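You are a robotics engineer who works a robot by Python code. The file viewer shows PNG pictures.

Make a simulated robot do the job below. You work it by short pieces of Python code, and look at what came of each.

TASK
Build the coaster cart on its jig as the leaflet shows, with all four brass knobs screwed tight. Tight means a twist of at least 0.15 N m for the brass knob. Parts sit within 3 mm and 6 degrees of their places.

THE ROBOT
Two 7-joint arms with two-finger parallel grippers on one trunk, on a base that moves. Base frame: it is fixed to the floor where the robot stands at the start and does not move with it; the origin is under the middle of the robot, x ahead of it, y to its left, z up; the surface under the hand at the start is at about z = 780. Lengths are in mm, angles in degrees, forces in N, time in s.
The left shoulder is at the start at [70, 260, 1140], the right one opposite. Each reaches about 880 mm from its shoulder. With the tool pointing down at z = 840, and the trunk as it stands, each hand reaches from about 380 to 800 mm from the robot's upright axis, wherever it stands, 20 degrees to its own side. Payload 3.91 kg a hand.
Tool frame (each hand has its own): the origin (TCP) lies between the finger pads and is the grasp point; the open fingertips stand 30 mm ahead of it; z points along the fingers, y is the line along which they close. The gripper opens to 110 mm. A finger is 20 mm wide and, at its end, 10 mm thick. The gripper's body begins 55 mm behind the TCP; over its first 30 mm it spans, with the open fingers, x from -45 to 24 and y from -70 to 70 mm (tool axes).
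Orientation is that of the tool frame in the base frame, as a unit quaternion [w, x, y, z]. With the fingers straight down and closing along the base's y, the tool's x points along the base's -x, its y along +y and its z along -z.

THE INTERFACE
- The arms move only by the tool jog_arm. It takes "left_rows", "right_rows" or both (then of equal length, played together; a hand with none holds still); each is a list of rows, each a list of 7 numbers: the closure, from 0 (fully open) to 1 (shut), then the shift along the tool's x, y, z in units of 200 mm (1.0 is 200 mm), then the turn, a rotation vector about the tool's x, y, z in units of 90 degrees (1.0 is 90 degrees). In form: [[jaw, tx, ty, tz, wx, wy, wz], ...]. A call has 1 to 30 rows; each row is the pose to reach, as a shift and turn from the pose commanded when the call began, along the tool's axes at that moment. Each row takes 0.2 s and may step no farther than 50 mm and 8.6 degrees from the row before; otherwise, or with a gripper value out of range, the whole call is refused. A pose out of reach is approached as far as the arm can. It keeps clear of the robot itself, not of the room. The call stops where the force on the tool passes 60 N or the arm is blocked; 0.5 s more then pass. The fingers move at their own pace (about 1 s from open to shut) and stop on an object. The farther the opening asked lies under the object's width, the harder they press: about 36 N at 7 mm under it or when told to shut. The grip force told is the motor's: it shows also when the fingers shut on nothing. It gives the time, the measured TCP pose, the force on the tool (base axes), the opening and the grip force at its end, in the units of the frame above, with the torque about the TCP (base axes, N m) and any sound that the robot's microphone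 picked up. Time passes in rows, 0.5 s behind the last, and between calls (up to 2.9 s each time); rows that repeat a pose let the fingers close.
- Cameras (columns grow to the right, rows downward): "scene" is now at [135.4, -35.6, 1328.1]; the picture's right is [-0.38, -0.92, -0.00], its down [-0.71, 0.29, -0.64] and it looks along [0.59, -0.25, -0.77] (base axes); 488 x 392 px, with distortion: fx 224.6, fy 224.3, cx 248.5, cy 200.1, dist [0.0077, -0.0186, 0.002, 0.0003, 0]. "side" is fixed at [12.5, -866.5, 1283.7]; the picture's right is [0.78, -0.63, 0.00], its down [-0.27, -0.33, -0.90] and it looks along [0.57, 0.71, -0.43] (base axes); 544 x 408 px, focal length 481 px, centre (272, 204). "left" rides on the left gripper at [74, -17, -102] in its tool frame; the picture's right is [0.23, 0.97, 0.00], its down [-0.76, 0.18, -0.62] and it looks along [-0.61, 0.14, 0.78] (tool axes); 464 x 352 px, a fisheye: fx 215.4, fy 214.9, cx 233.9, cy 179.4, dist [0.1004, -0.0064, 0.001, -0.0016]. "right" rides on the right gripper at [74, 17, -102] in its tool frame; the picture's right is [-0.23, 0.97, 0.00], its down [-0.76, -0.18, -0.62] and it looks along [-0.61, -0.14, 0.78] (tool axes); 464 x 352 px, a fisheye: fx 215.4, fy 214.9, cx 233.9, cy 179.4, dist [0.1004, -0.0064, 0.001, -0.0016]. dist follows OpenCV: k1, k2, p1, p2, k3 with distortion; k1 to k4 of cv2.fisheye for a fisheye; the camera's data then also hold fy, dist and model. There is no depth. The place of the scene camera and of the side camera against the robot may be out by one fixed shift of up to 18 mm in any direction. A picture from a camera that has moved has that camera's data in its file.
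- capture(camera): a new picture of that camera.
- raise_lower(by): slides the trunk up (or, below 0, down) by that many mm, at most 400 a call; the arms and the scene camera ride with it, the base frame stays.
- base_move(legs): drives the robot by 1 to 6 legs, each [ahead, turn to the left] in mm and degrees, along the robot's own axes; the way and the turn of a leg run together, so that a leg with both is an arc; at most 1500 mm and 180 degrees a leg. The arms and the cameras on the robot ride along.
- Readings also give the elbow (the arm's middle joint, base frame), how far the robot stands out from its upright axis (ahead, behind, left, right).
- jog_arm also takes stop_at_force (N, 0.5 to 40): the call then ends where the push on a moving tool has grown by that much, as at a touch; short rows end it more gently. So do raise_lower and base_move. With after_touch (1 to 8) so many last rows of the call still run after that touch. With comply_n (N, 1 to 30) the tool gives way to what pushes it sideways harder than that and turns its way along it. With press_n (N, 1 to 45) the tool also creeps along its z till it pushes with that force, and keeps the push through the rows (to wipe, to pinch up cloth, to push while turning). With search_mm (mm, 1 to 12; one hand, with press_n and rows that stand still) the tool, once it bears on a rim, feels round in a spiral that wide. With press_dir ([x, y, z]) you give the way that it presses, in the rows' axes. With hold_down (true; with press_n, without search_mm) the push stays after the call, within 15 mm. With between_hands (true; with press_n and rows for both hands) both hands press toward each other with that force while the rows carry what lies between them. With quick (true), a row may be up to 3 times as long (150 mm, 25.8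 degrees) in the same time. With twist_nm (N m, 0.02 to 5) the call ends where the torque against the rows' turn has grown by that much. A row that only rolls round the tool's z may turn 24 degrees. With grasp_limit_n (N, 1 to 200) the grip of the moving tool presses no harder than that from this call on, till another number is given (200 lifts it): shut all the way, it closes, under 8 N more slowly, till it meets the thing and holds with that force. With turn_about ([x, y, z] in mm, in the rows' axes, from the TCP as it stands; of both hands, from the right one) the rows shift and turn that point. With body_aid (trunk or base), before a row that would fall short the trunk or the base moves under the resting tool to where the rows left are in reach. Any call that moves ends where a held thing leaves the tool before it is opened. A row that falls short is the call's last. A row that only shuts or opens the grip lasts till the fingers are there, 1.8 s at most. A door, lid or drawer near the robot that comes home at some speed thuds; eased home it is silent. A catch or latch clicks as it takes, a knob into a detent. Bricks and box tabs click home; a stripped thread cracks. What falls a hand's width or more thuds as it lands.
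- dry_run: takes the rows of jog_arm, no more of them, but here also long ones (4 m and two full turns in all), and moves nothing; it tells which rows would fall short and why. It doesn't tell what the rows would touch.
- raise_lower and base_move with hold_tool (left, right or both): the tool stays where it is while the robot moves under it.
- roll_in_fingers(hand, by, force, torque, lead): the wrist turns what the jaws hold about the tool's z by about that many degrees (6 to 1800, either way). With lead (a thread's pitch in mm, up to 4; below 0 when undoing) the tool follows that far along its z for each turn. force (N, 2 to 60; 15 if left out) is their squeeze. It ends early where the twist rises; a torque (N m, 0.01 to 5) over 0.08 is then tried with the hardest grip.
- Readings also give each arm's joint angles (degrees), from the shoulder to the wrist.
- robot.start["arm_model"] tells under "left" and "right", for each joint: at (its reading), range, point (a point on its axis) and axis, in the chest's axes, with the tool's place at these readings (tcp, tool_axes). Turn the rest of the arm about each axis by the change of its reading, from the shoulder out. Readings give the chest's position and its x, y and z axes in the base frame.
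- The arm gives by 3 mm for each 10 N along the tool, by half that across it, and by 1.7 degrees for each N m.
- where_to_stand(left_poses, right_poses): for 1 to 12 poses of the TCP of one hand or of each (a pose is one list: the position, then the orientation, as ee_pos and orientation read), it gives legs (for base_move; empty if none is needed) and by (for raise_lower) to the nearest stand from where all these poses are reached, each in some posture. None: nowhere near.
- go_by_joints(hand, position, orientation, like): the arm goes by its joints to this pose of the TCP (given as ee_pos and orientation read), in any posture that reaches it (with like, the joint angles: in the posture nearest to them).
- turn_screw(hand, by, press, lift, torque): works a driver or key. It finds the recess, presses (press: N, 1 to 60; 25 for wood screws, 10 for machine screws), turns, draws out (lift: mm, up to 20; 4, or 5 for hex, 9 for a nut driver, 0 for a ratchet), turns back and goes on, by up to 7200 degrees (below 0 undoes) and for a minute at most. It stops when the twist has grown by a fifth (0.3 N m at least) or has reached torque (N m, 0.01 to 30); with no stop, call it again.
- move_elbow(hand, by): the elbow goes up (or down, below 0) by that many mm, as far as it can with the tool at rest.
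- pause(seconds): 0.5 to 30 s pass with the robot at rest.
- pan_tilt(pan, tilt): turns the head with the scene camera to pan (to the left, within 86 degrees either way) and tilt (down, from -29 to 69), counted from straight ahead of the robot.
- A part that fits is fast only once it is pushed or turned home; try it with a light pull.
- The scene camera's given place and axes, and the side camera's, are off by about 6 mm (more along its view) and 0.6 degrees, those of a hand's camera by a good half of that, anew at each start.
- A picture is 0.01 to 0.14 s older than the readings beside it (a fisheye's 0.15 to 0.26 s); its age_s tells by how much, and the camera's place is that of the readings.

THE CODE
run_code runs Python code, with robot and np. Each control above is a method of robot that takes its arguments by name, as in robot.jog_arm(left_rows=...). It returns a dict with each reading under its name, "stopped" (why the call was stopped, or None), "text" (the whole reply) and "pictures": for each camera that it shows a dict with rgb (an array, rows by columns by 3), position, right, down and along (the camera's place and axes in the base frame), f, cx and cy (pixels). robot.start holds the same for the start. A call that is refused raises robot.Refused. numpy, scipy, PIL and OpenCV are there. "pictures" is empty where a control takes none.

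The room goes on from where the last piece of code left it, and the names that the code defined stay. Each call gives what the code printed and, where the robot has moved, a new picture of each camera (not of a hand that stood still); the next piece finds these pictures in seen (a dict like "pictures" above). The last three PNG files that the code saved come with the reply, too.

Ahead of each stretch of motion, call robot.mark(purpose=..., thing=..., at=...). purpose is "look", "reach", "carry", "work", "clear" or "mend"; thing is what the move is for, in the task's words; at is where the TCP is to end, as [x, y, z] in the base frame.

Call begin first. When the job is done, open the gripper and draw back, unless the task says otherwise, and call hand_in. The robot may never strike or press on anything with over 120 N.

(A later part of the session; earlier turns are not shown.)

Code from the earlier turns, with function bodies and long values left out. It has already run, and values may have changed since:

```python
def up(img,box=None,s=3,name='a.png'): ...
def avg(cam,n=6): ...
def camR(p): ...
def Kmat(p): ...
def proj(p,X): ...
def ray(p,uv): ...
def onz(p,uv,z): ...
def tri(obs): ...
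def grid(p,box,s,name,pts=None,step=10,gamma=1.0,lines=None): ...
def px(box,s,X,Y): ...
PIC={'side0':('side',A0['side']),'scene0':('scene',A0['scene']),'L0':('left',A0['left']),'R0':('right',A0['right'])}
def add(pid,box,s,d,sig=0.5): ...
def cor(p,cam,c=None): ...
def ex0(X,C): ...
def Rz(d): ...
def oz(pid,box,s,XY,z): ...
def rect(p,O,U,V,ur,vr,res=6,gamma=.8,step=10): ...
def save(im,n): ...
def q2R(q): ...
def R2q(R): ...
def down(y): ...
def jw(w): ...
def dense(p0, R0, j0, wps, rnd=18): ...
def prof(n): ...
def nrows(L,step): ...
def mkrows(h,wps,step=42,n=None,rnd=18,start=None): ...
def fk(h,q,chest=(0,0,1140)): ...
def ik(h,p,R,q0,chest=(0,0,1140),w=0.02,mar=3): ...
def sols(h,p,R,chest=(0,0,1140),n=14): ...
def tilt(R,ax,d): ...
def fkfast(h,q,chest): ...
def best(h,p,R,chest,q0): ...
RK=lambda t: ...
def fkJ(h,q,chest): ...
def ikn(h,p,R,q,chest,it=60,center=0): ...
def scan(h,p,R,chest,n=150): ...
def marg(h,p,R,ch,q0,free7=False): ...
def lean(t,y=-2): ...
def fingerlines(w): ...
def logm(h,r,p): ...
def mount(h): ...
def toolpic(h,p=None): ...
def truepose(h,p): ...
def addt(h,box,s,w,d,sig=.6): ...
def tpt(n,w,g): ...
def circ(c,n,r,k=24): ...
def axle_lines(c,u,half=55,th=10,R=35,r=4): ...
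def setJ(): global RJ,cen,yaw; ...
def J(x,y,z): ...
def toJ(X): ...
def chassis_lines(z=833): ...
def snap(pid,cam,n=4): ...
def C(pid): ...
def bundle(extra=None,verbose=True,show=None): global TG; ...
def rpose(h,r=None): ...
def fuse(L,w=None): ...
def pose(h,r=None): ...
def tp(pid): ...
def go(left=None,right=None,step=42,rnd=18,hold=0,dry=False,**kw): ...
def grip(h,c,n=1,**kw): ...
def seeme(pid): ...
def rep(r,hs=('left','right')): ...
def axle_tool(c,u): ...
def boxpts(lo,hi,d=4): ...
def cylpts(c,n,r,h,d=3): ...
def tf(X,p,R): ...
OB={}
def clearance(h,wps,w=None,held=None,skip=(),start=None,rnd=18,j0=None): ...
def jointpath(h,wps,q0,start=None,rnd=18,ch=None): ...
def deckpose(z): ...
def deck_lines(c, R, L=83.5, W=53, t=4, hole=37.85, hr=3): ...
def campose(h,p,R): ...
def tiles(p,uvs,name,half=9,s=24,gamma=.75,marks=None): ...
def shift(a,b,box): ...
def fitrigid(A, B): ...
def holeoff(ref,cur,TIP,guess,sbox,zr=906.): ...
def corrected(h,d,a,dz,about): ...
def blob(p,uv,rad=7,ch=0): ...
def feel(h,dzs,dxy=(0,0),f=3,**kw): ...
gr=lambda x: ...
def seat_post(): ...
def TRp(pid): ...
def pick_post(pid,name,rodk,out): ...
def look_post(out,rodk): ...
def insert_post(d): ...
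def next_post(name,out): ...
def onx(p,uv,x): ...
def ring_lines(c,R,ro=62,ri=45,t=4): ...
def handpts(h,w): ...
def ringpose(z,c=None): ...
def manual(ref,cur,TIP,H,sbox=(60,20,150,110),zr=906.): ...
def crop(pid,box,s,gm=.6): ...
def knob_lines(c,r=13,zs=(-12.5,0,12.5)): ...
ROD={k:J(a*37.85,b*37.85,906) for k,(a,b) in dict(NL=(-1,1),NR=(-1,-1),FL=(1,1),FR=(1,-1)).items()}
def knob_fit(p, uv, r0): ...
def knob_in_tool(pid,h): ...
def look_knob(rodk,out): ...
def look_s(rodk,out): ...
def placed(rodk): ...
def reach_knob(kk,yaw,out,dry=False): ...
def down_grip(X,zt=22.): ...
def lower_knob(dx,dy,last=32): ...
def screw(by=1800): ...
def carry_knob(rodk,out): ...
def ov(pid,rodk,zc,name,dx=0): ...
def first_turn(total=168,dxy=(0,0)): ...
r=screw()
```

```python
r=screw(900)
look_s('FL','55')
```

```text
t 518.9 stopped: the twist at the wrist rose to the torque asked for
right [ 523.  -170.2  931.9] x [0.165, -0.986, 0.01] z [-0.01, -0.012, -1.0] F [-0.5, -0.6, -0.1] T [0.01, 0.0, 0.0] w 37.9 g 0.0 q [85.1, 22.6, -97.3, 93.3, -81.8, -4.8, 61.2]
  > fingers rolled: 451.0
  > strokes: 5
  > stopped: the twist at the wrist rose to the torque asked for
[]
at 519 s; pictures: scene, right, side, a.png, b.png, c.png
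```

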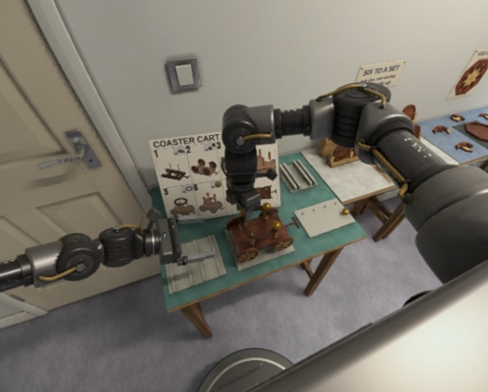

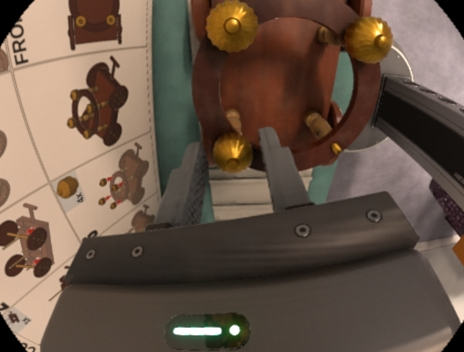

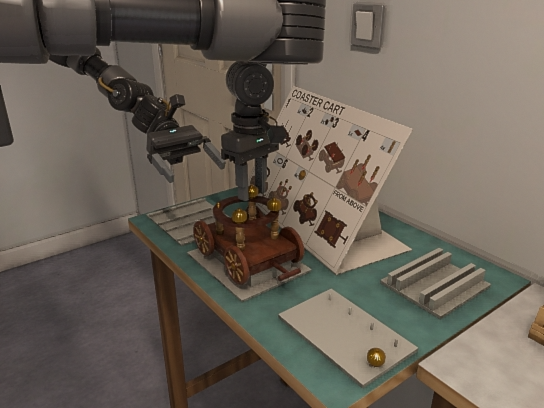

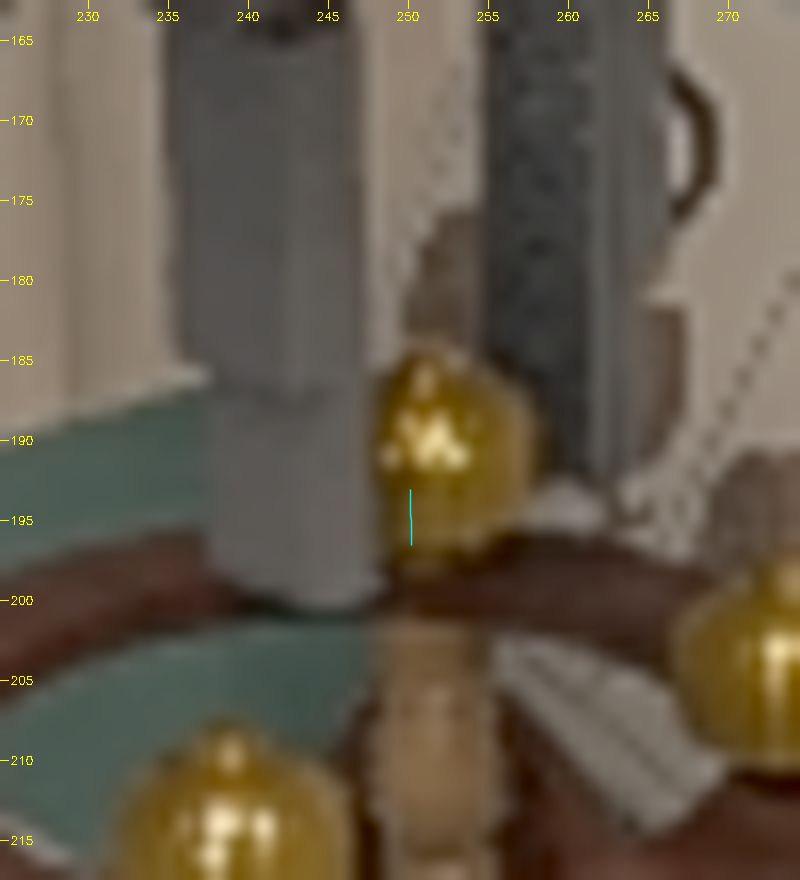

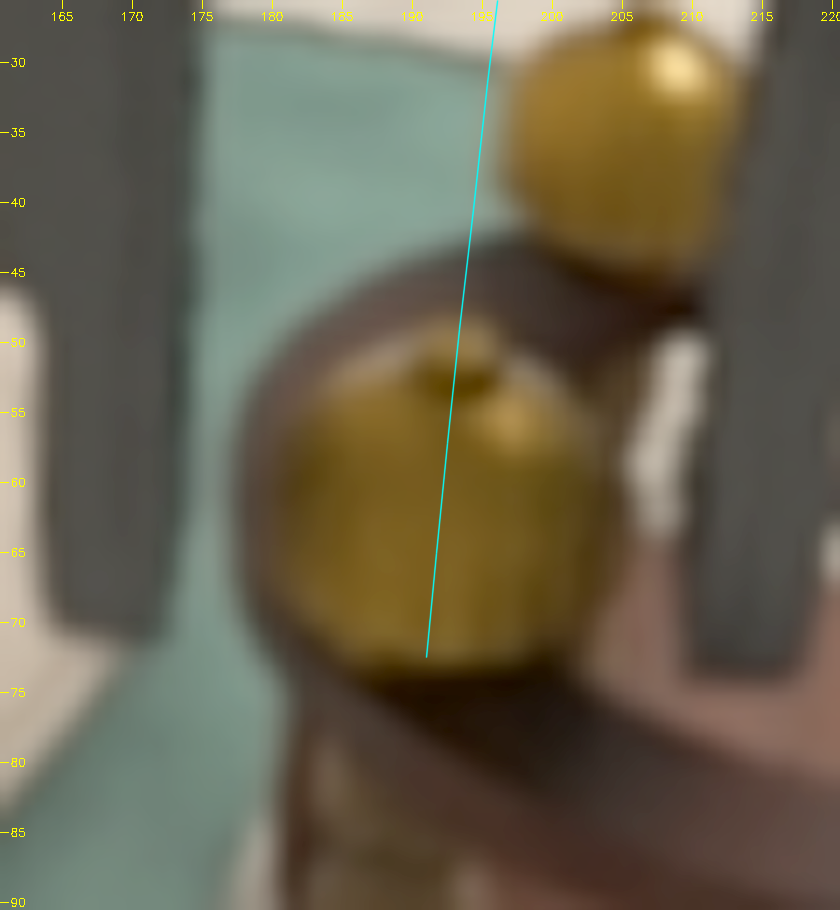

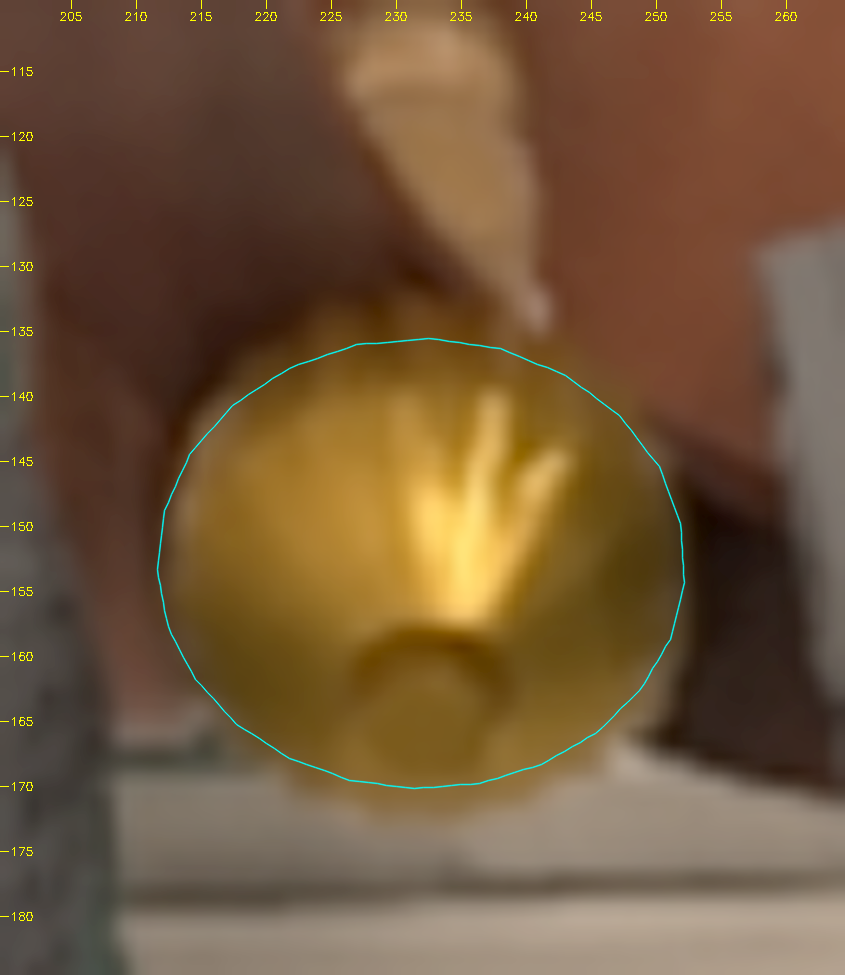

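```python
placed('FL'); OB.pop('knobs')
X=reach_knob('k4',160,'56')
print(pose('right')[0], rpose('right')[0])
```

```text
{'hand-rods': (15.9, 0.0), 'hand-wheels': (38.4, 0.0), 'hand-posts': (15.3, 0.0), 'hand-ring': (3.6, 0.0), 'hand-placed': (5.0, 0.0)}
t 523.2 stopped: None
right [ 459.9 -550.2  861.4] x [0.939, -0.343, -0.001] z [0.001, 0.004, -1.0] F [0.1, 0.6, -0.2] T [0.01, -0.01, 0.02] w 39.5 g 0.0 q [90.6, 62.8, -124.3, 84.4, -56.2, 3.5, -47.3]
  > right joints allow a turn about the tool's z of: [230.0, -130.0]
knob px [231.26 128.64] 15.71 72 tool [-0.66 -0.92 62.12]
[ 459.87 -550.95  862.02] [ 459.9 -550.2  861.4]
at 523 s; pictures: scene, right, side, a.png
```

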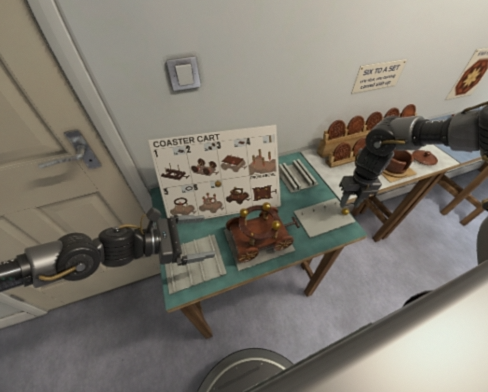

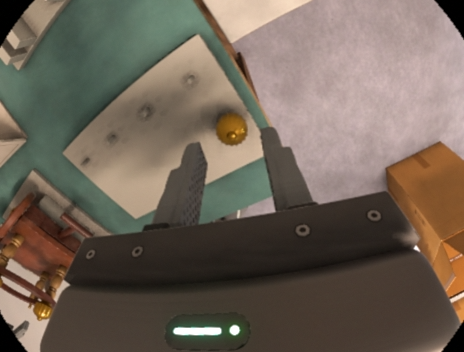

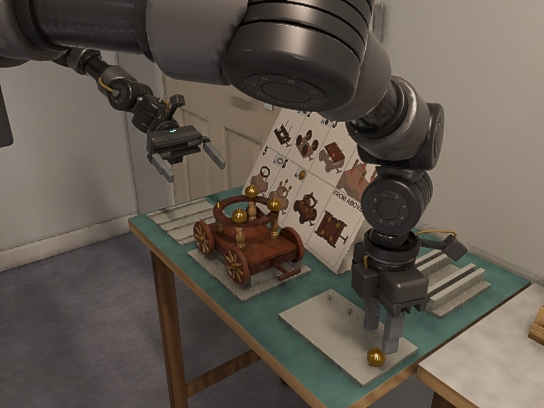

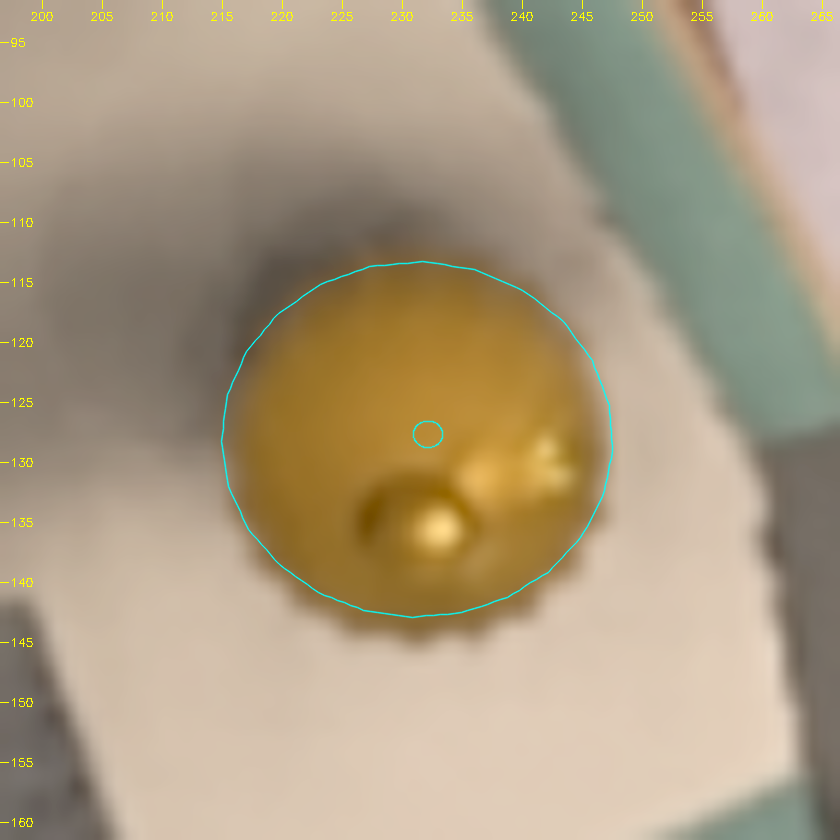

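```python
Rk=down(186)
print(robot.where_to_stand(right_poses=[list(map(float,np.r_[ROD['NL'][:2],z]))+list(map(float,R2q(Rk))) for z in (980,930)])['text'])
down_grip(X-[0.15,0,0],22.3)
carry_knob('NL','57')
print(pose('right')[0], rpose('right')[0], ROD['NL'])
ov('L57','NL',pose('right')[0][2]-22,'c.png')
```

```text
legs: []
by: 0.0
t 524.3 stopped: None
right [ 460.3 -549.   821.7] x [0.939, -0.343, -0.001] z [0.001, 0.004, -1.0] F [-0.4, 0.0, 0.1] T [-0.01, -0.01, -0.01] w 38.3 g 0.1 q [84.3, 60.6, -124.1, 80.5, -50.8, 3.4, -48.0]
  > right joints allow a turn about the tool's z of: [230.0, -130.0]
t 525.1 stopped: None
right [ 459.3 -549.6  822.7] x [0.939, -0.343, -0.003] z [-0.001, 0.004, -1.0] F [-0.1, 0.3, 0.4] T [-0.03, 0.01, -0.04] w 23.5 g 35.6 q [84.4, 60.6, -124.1, 80.4, -50.9, 3.5, -48.0]
  > right joints allow a turn about the tool's z of: [230.0, -130.0]
{'hand-table': (12.7, 0.0), 'hand-table2': (37.6, 0.0), 'held-table': (8.2, 0.0), 'held-table2': (42.3, 0.0), 'hand-placed': (24.1, 0.92), 'held-placed': (20.5, 0.88), 'held-rods': (23.5, 1.0), 'hand-rods': (29.8, 1.0), 'held-ring': (30.0, 1.0), 'hand-ring': (34.5, 1.0), 'held-posts': (37.0, 1.0), 'hand-posts': (41.9, 1.0)}
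t 529.0 stopped: None
right [ 447.5 -167.5  961.2] x [0.994, 0.106, 0.002] z [0.002, -0.004, -1.0] F [-0.2, -0.3, 0.2] T [0.01, 0.02, 0.0] w 23.5 g 36.2 q [98.1, 23.5, -112.2, 117.1, -70.0, -2.0, -4.3]
  > right joints allow a turn about the tool's z of: [170.0, -170.0]
knob px [231.76 151.56] 19.31 68 tool [ 1.61  0.35 21.  ]
rod depth 55.84043931338863 px [[232.08 130.94]]
[ 446.01 -168.8   961.84] [ 447.5 -167.5  961.2] [ 446.51 -167.9   906.  ]
at 529 s; pictures: scene, right, side, a.png, b.png, c.png
```

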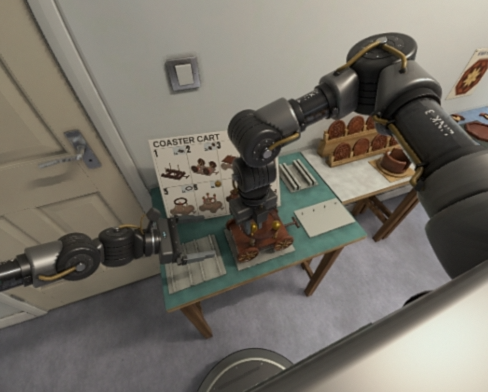

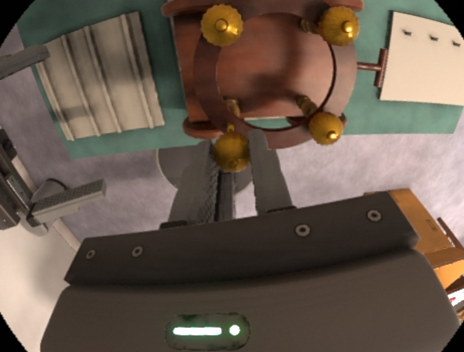

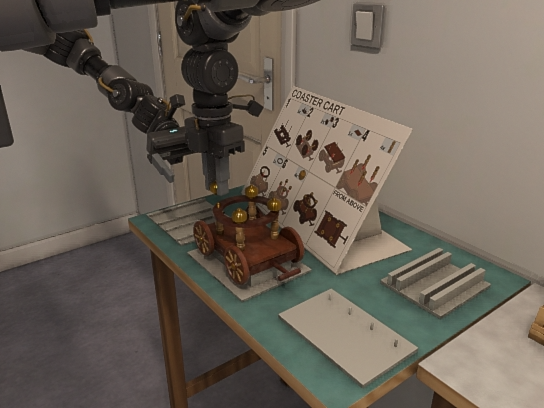

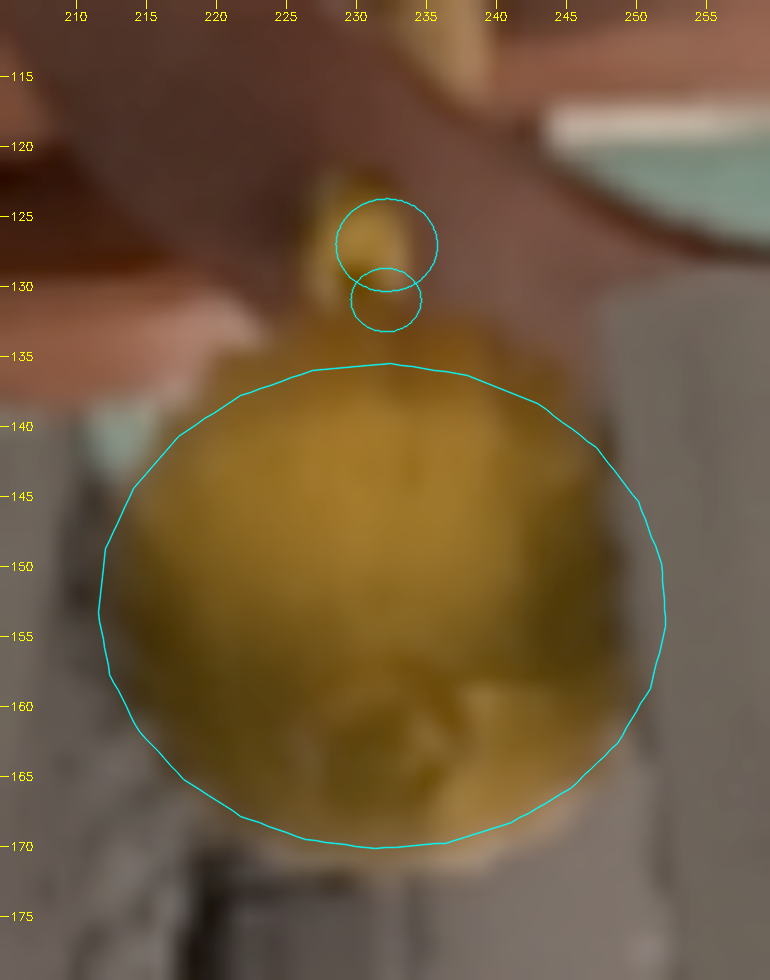

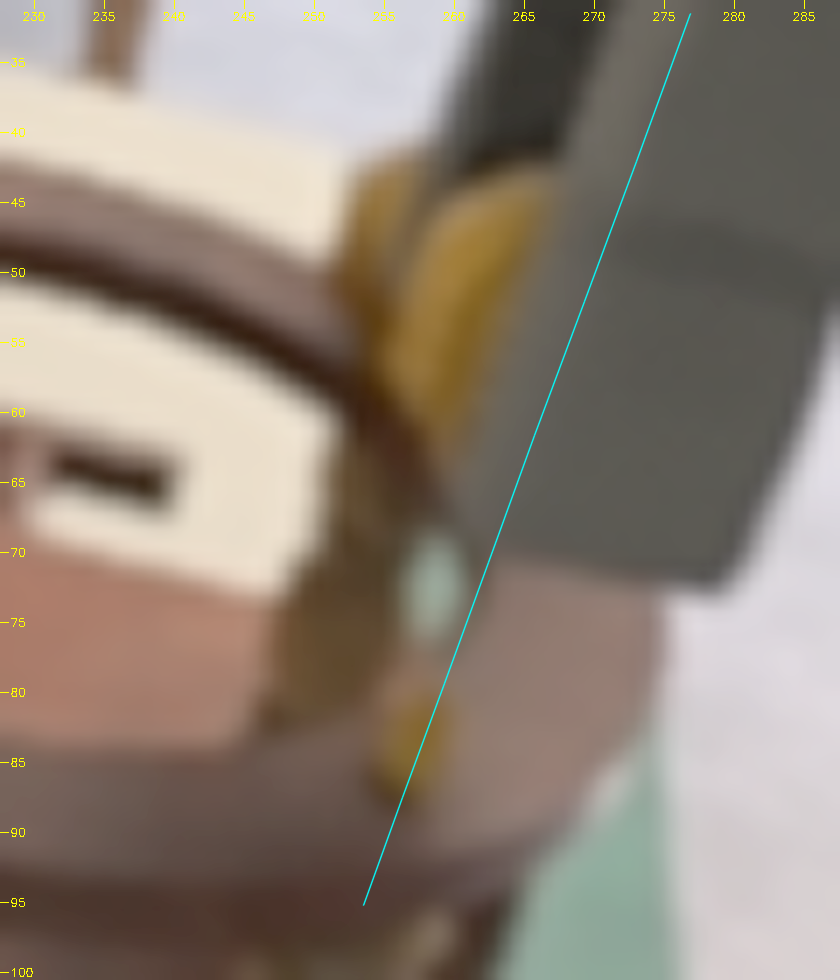

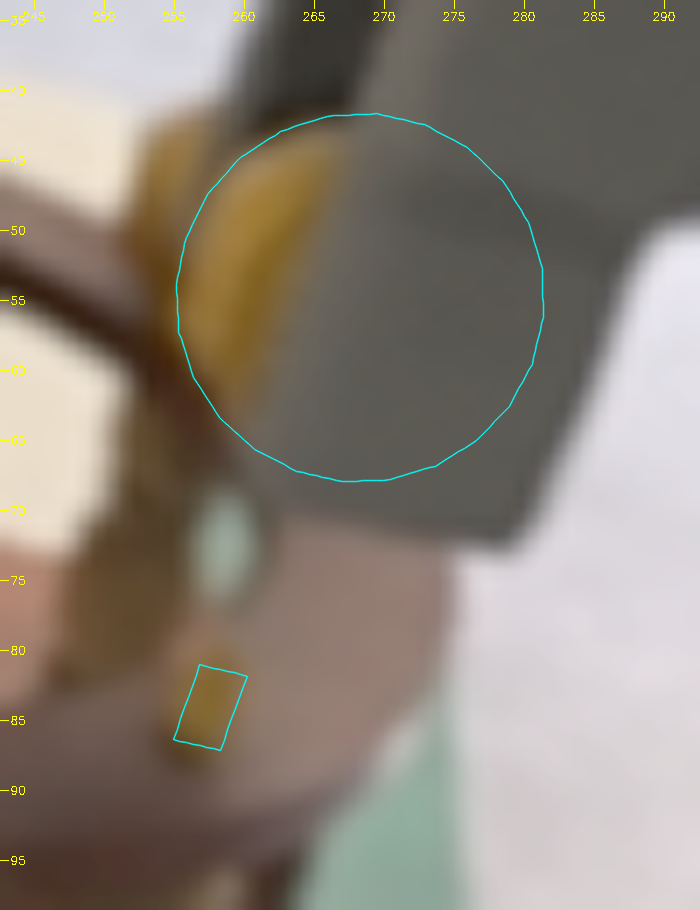

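```python
def rodpx(pid,u0,v0):
    im=PIC[pid][1]['rgb'].astype(float); f=(im[...,1]-im[...,2])
    out=[]
    for v in range(v0-2,v0+3):
        s=f[v,u0-7:u0+8]; b=np.minimum(s[:2].mean(),s[-2:].mean()); w=np.clip(s-b-.3*(s.max()-b),0,None); out.append((w*np.arange(u0-7,u0+8)).sum()/w.sum())
    col=f[v0-10:v0+4,u0-1:u0+2].mean(1); b=col[:2].mean(); th=(b+col.max())/2; i=np.argmax(col>th); vt=v0-10+i-1+(th-col[i-1])/(col[i]-col[i-1])
    return np.mean(out),vt
for pid,u0,v0,z in (('R37',233,129,962.0),('R44',233,129,962.5),('R50',234,126,961.4),('R57',230,126,961.8)):
    u,vt=rodpx(pid,u0,v0); print(pid,round(u,2),round(vt,2),onz(TRp(pid),(u,vt+3),z-898.5))
for pid in ('L57',):
    im=PIC[pid][1]['rgb'].astype(float)
    for v in (80,82,84,86): print(v,np.round(im[v,251:264,1]-im[v,251:264,2]).astype(int))
print(proj(C('L57'),ROD['NL']-[0,0,2]))
c=C('side57'); u_,v_=proj(c,ROD['NL'])[0].astype(int); ctr=np.r_[ROD['NL'][:2],939.8]; d=ctr-c['position']; d/=np.linalg.norm(d)
grid(c,(u_-15,v_-28,u_+15,v_+10),24,'a.png',gamma=.6,step=2,lines=[circ(ctr,d,13),[ROD['NL']-[0,0,7.5],ROD['NL']]])
c=C('side50'); u_,v_=proj(c,ROD['FL'])[0].astype(int); ctr=np.r_[ROD['FL'][:2],939.4]; d=ctr-c['position']; d/=np.linalg.norm(d)
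grid(c,(u_-15,v_-28,u_+15,v_+10),24,'b.png',gamma=.6,step=2,lines=[circ(ctr,d,13),[ROD['FL']-[0,0,7.5],ROD['FL']]])
c=C('side44'); u_,v_=proj(c,ROD['NR'])[0].astype(int); ctr=np.r_[ROD['NR'][:2],940.5]; d=ctr-c['position']; d/=np.linalg.norm(d)
grid(c,(u_-15,v_-28,u_+15,v_+10),24,'c.png',gamma=.6,step=2,lines=[circ(ctr,d,13),[ROD['NR']-[0,0,7.5],ROD['NR']]])
```

```text
R37 233.27 126.15 [[-2.15  0.46 63.5 ]]
R44 233.31 126.1 [[-2.34  0.45 64.  ]]
R50 234.22 123.11 [[ 0.62  1.91 62.9 ]]
R57 230.25 123.44 [[ 0.9  -1.37 63.3 ]]
80 [20 19 18 18 21 23 27 27 24 18 13 11 11]
82 [15 15 15 17 24 34 41 42 36 25 17 13 11]
84 [10 10 12 18 28 40 46 43 34 22 16 12 12]
86 [ 7  8 10 15 24 33 36 32 24 16 12 10 10]
[[257.97  82.83]]
at 529 s; pictures: a.png, b.png, c.png
```

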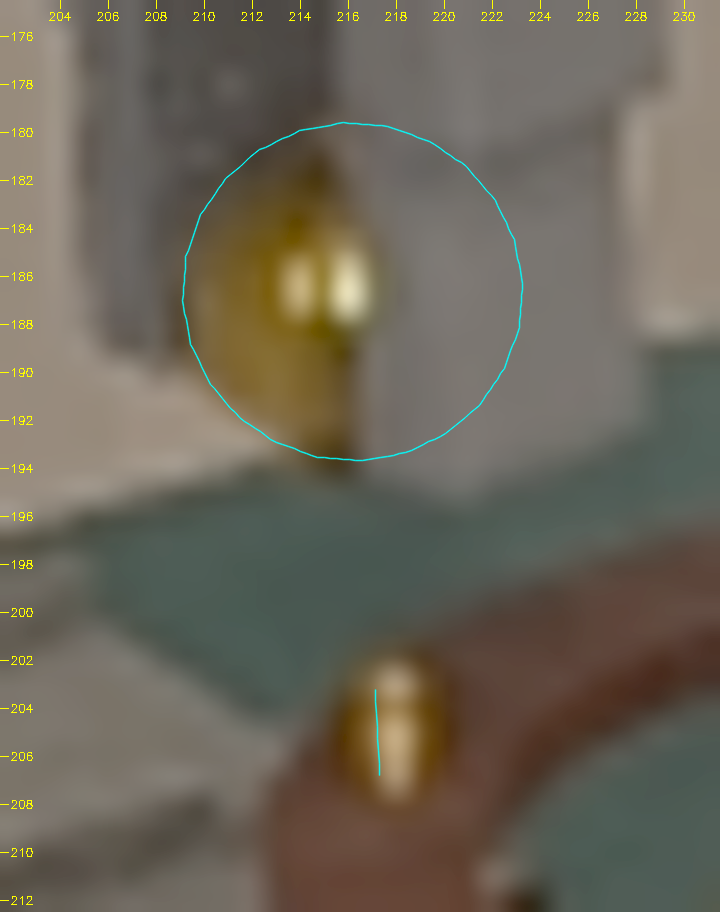

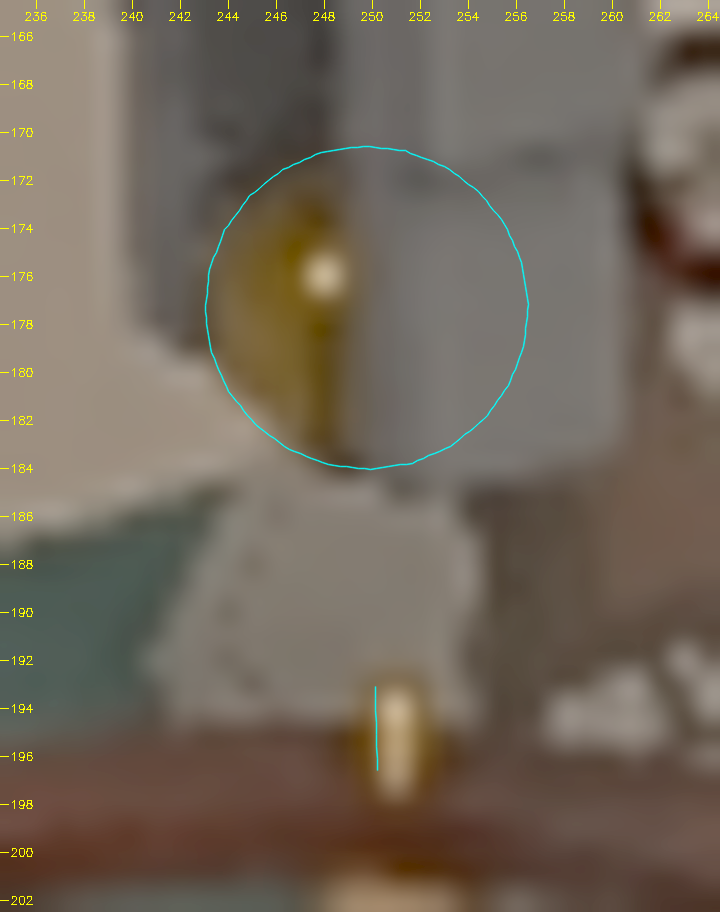

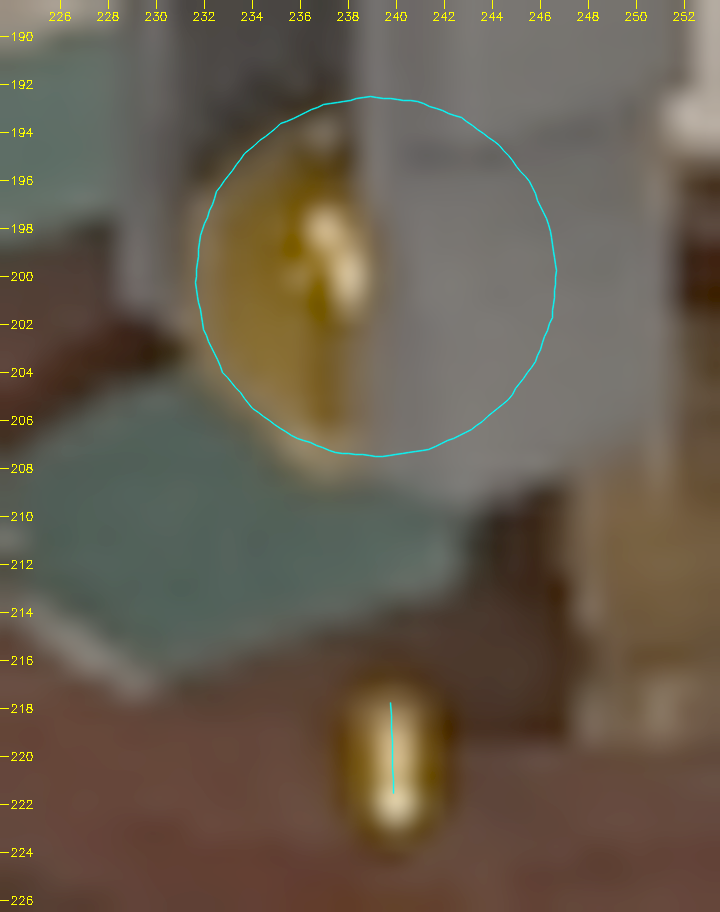

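```python
r=lower_knob(0.4,1.5,last=31.2)
look_s('NL','58')
```

```text
t 531.2 stopped: stopped in row 9 (right hand): the force on the tool changed by as much as was asked; the commanded pose now lies on the row's line, as far along as the tool got
right [ 447.  -166.8  935.3] x [0.994, 0.106, 0.002] z [0.002, -0.006, -1.0] F [3.1, -0.3, 1.0] T [-0.05, 0.02, 0.03] w 23.5 g 35.2 q [95.0, 22.9, -113.3, 115.1, -68.9, -4.8, -5.7]
  > right joints allow a turn about the tool's z of: [180.0, -170.0]
  > stopped in row 9 (right hand): the force on the tool changed by as much as was asked; the commanded pose now lies on the row's line, as far along as the tool got
at 531 s; pictures: scene, right, side, a.png, b.png, c.png
```

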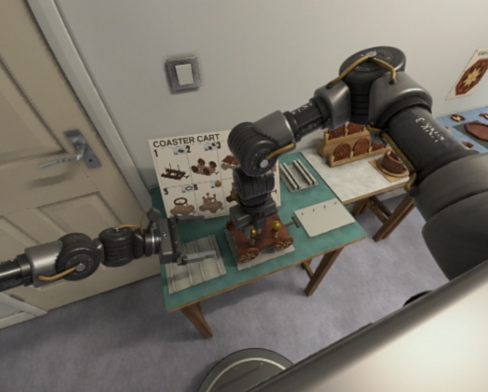

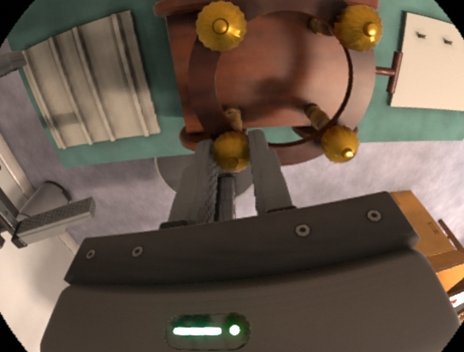

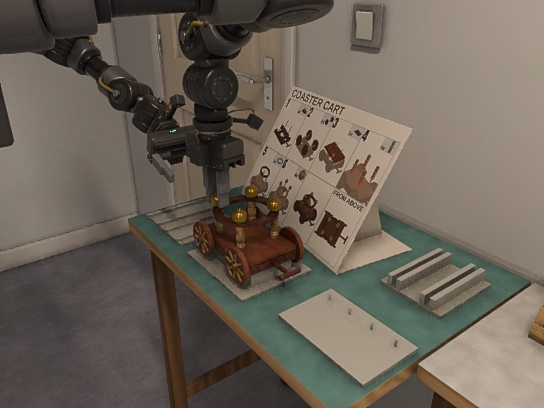

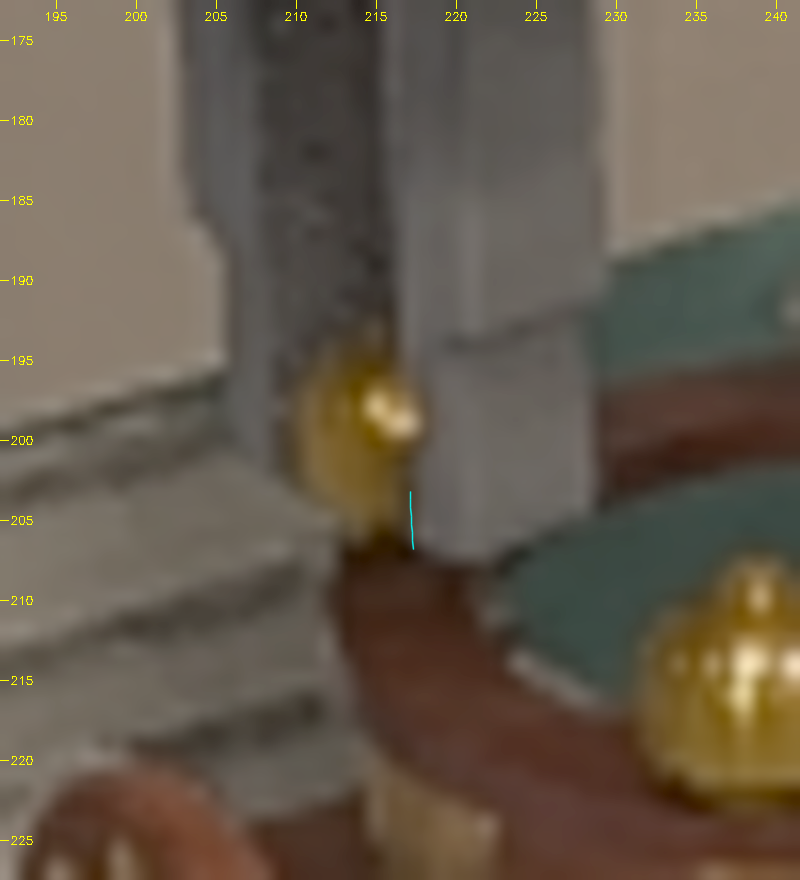

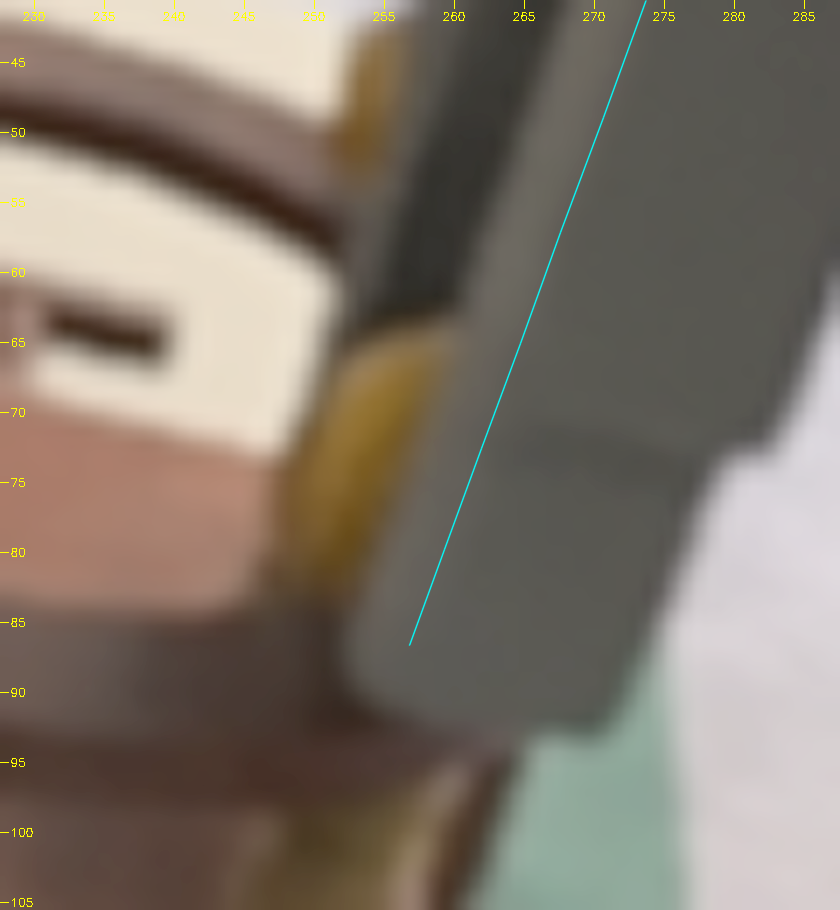

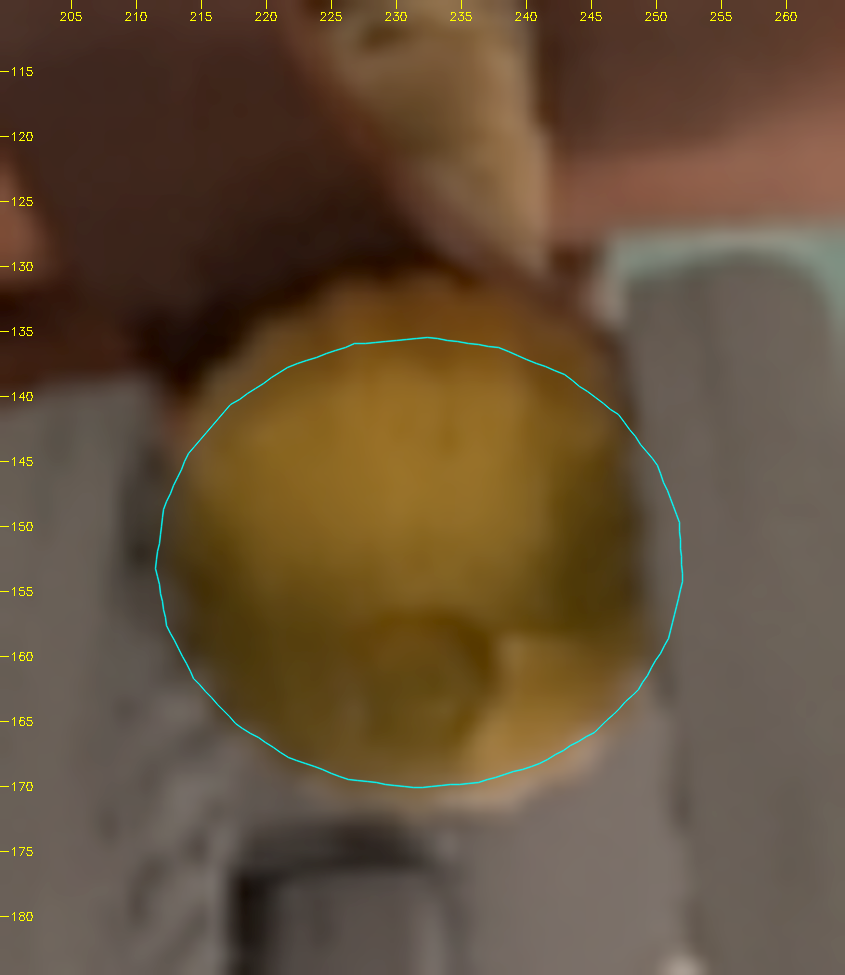

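```python
r=first_turn(156,(0.9,0))
look_s('NL','59')
```

```text
t 533.5 stopped: None
right [ 447.5 -167.1  936.2] x [-0.867, -0.499, 0.001] z [0.001, -0.002, -1.0] F [-0.9, -1.3, 3.6] T [-0.01, 0.04, 0.03] w 23.5 g 35.5 q [86.7, 25.3, -100.3, 113.7, -80.5, -7.5, 148.1]
  > right joints allow a turn about the tool's z of: [20.0, -320.0]
at 534 s; pictures: scene, right, side, a.png, b.png, c.png
```

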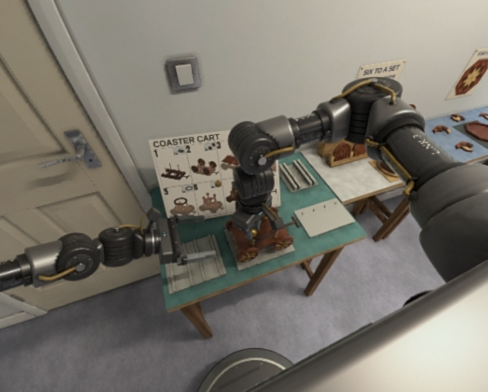

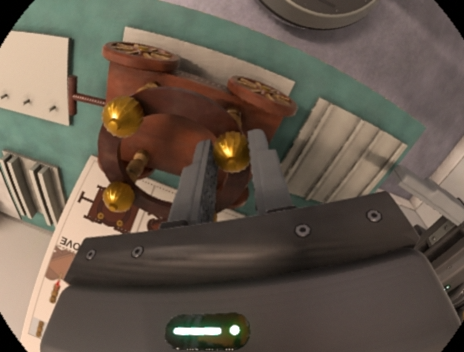

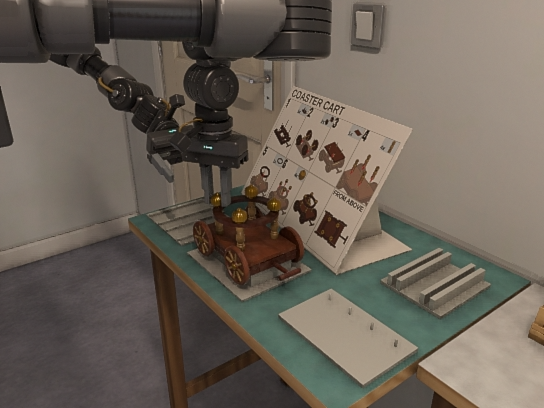

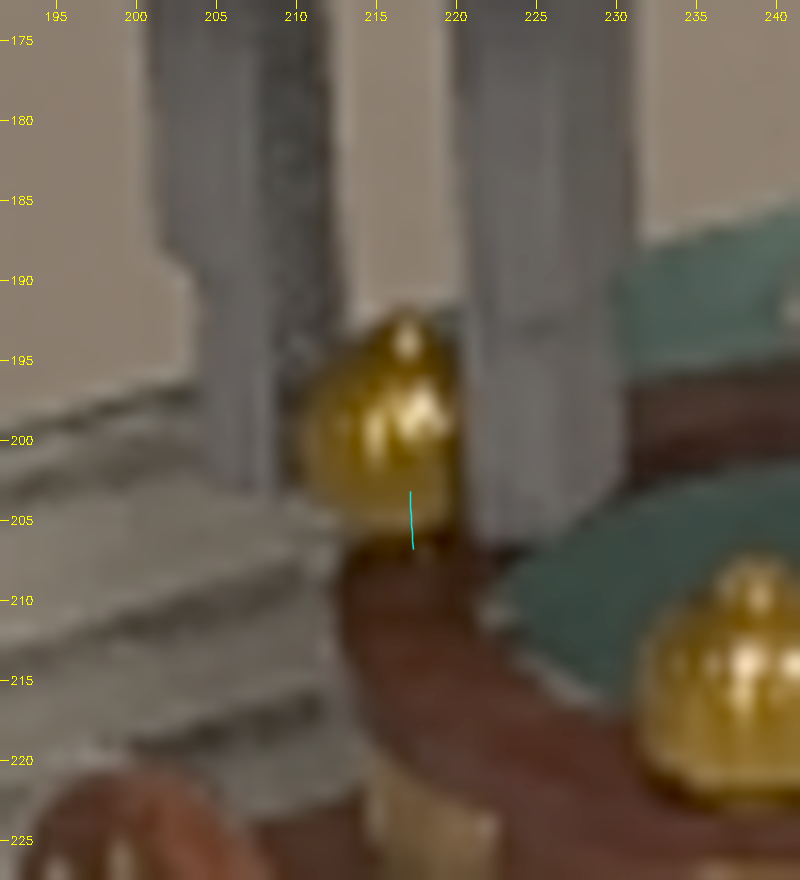

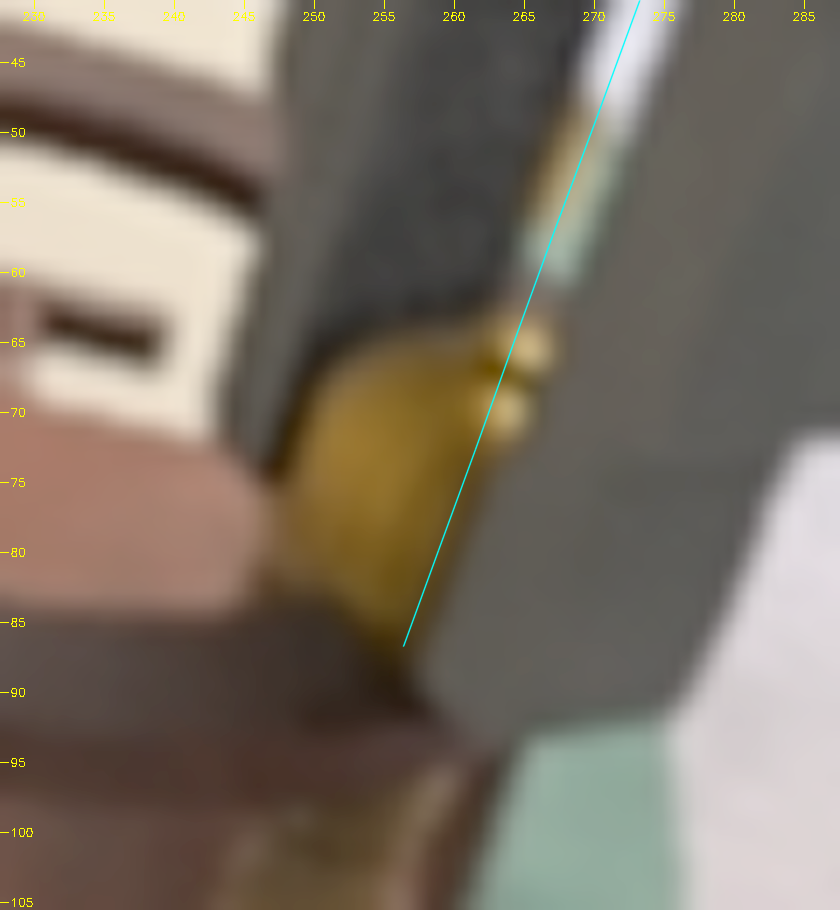

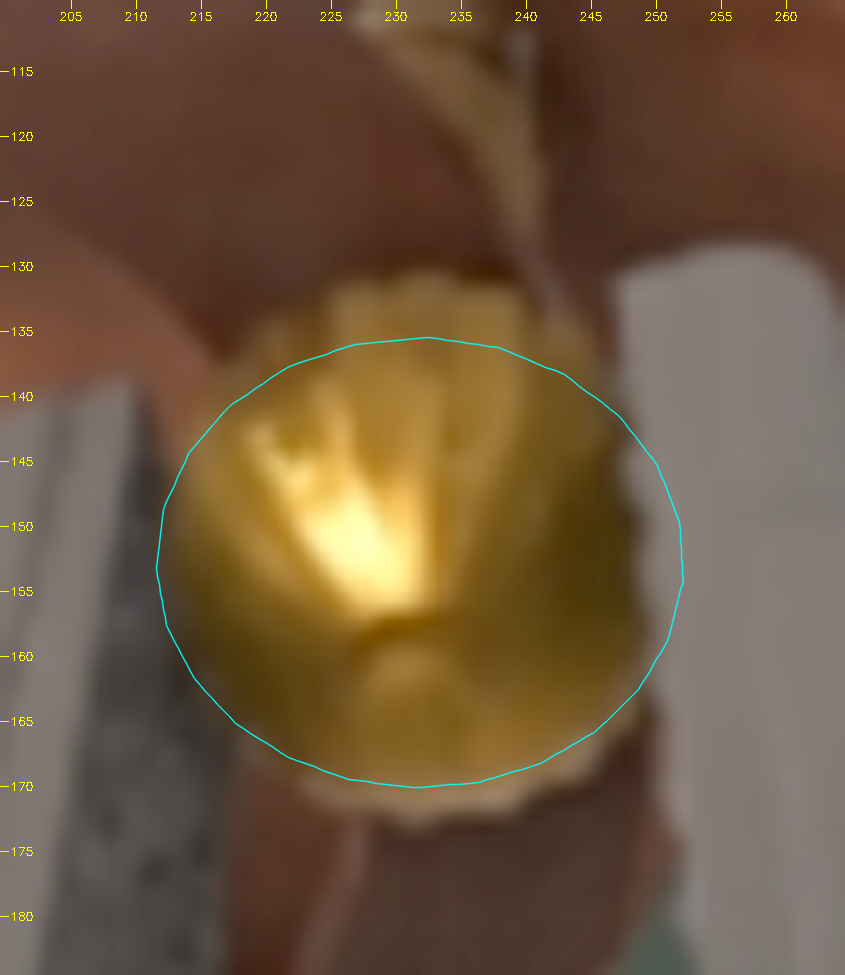

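```python
r=screw()
look_s('NL','60')
```

```text
t 600.5 stopped: None
right [ 448.3 -167.8  932.2] x [-0.876, -0.483, 0.011] z [-0.013, 0.001, -1.0] F [-0.2, -0.1, 0.1] T [-0.01, 0.01, 0.01] w 37.6 g 0.1 q [83.1, 25.7, -95.9, 112.2, -84.0, -8.4, 147.4]
  > fingers rolled: 1080.0
  > strokes: 7
[]
at 601 s; pictures: scene, right, side, a.png, b.png, c.png
```

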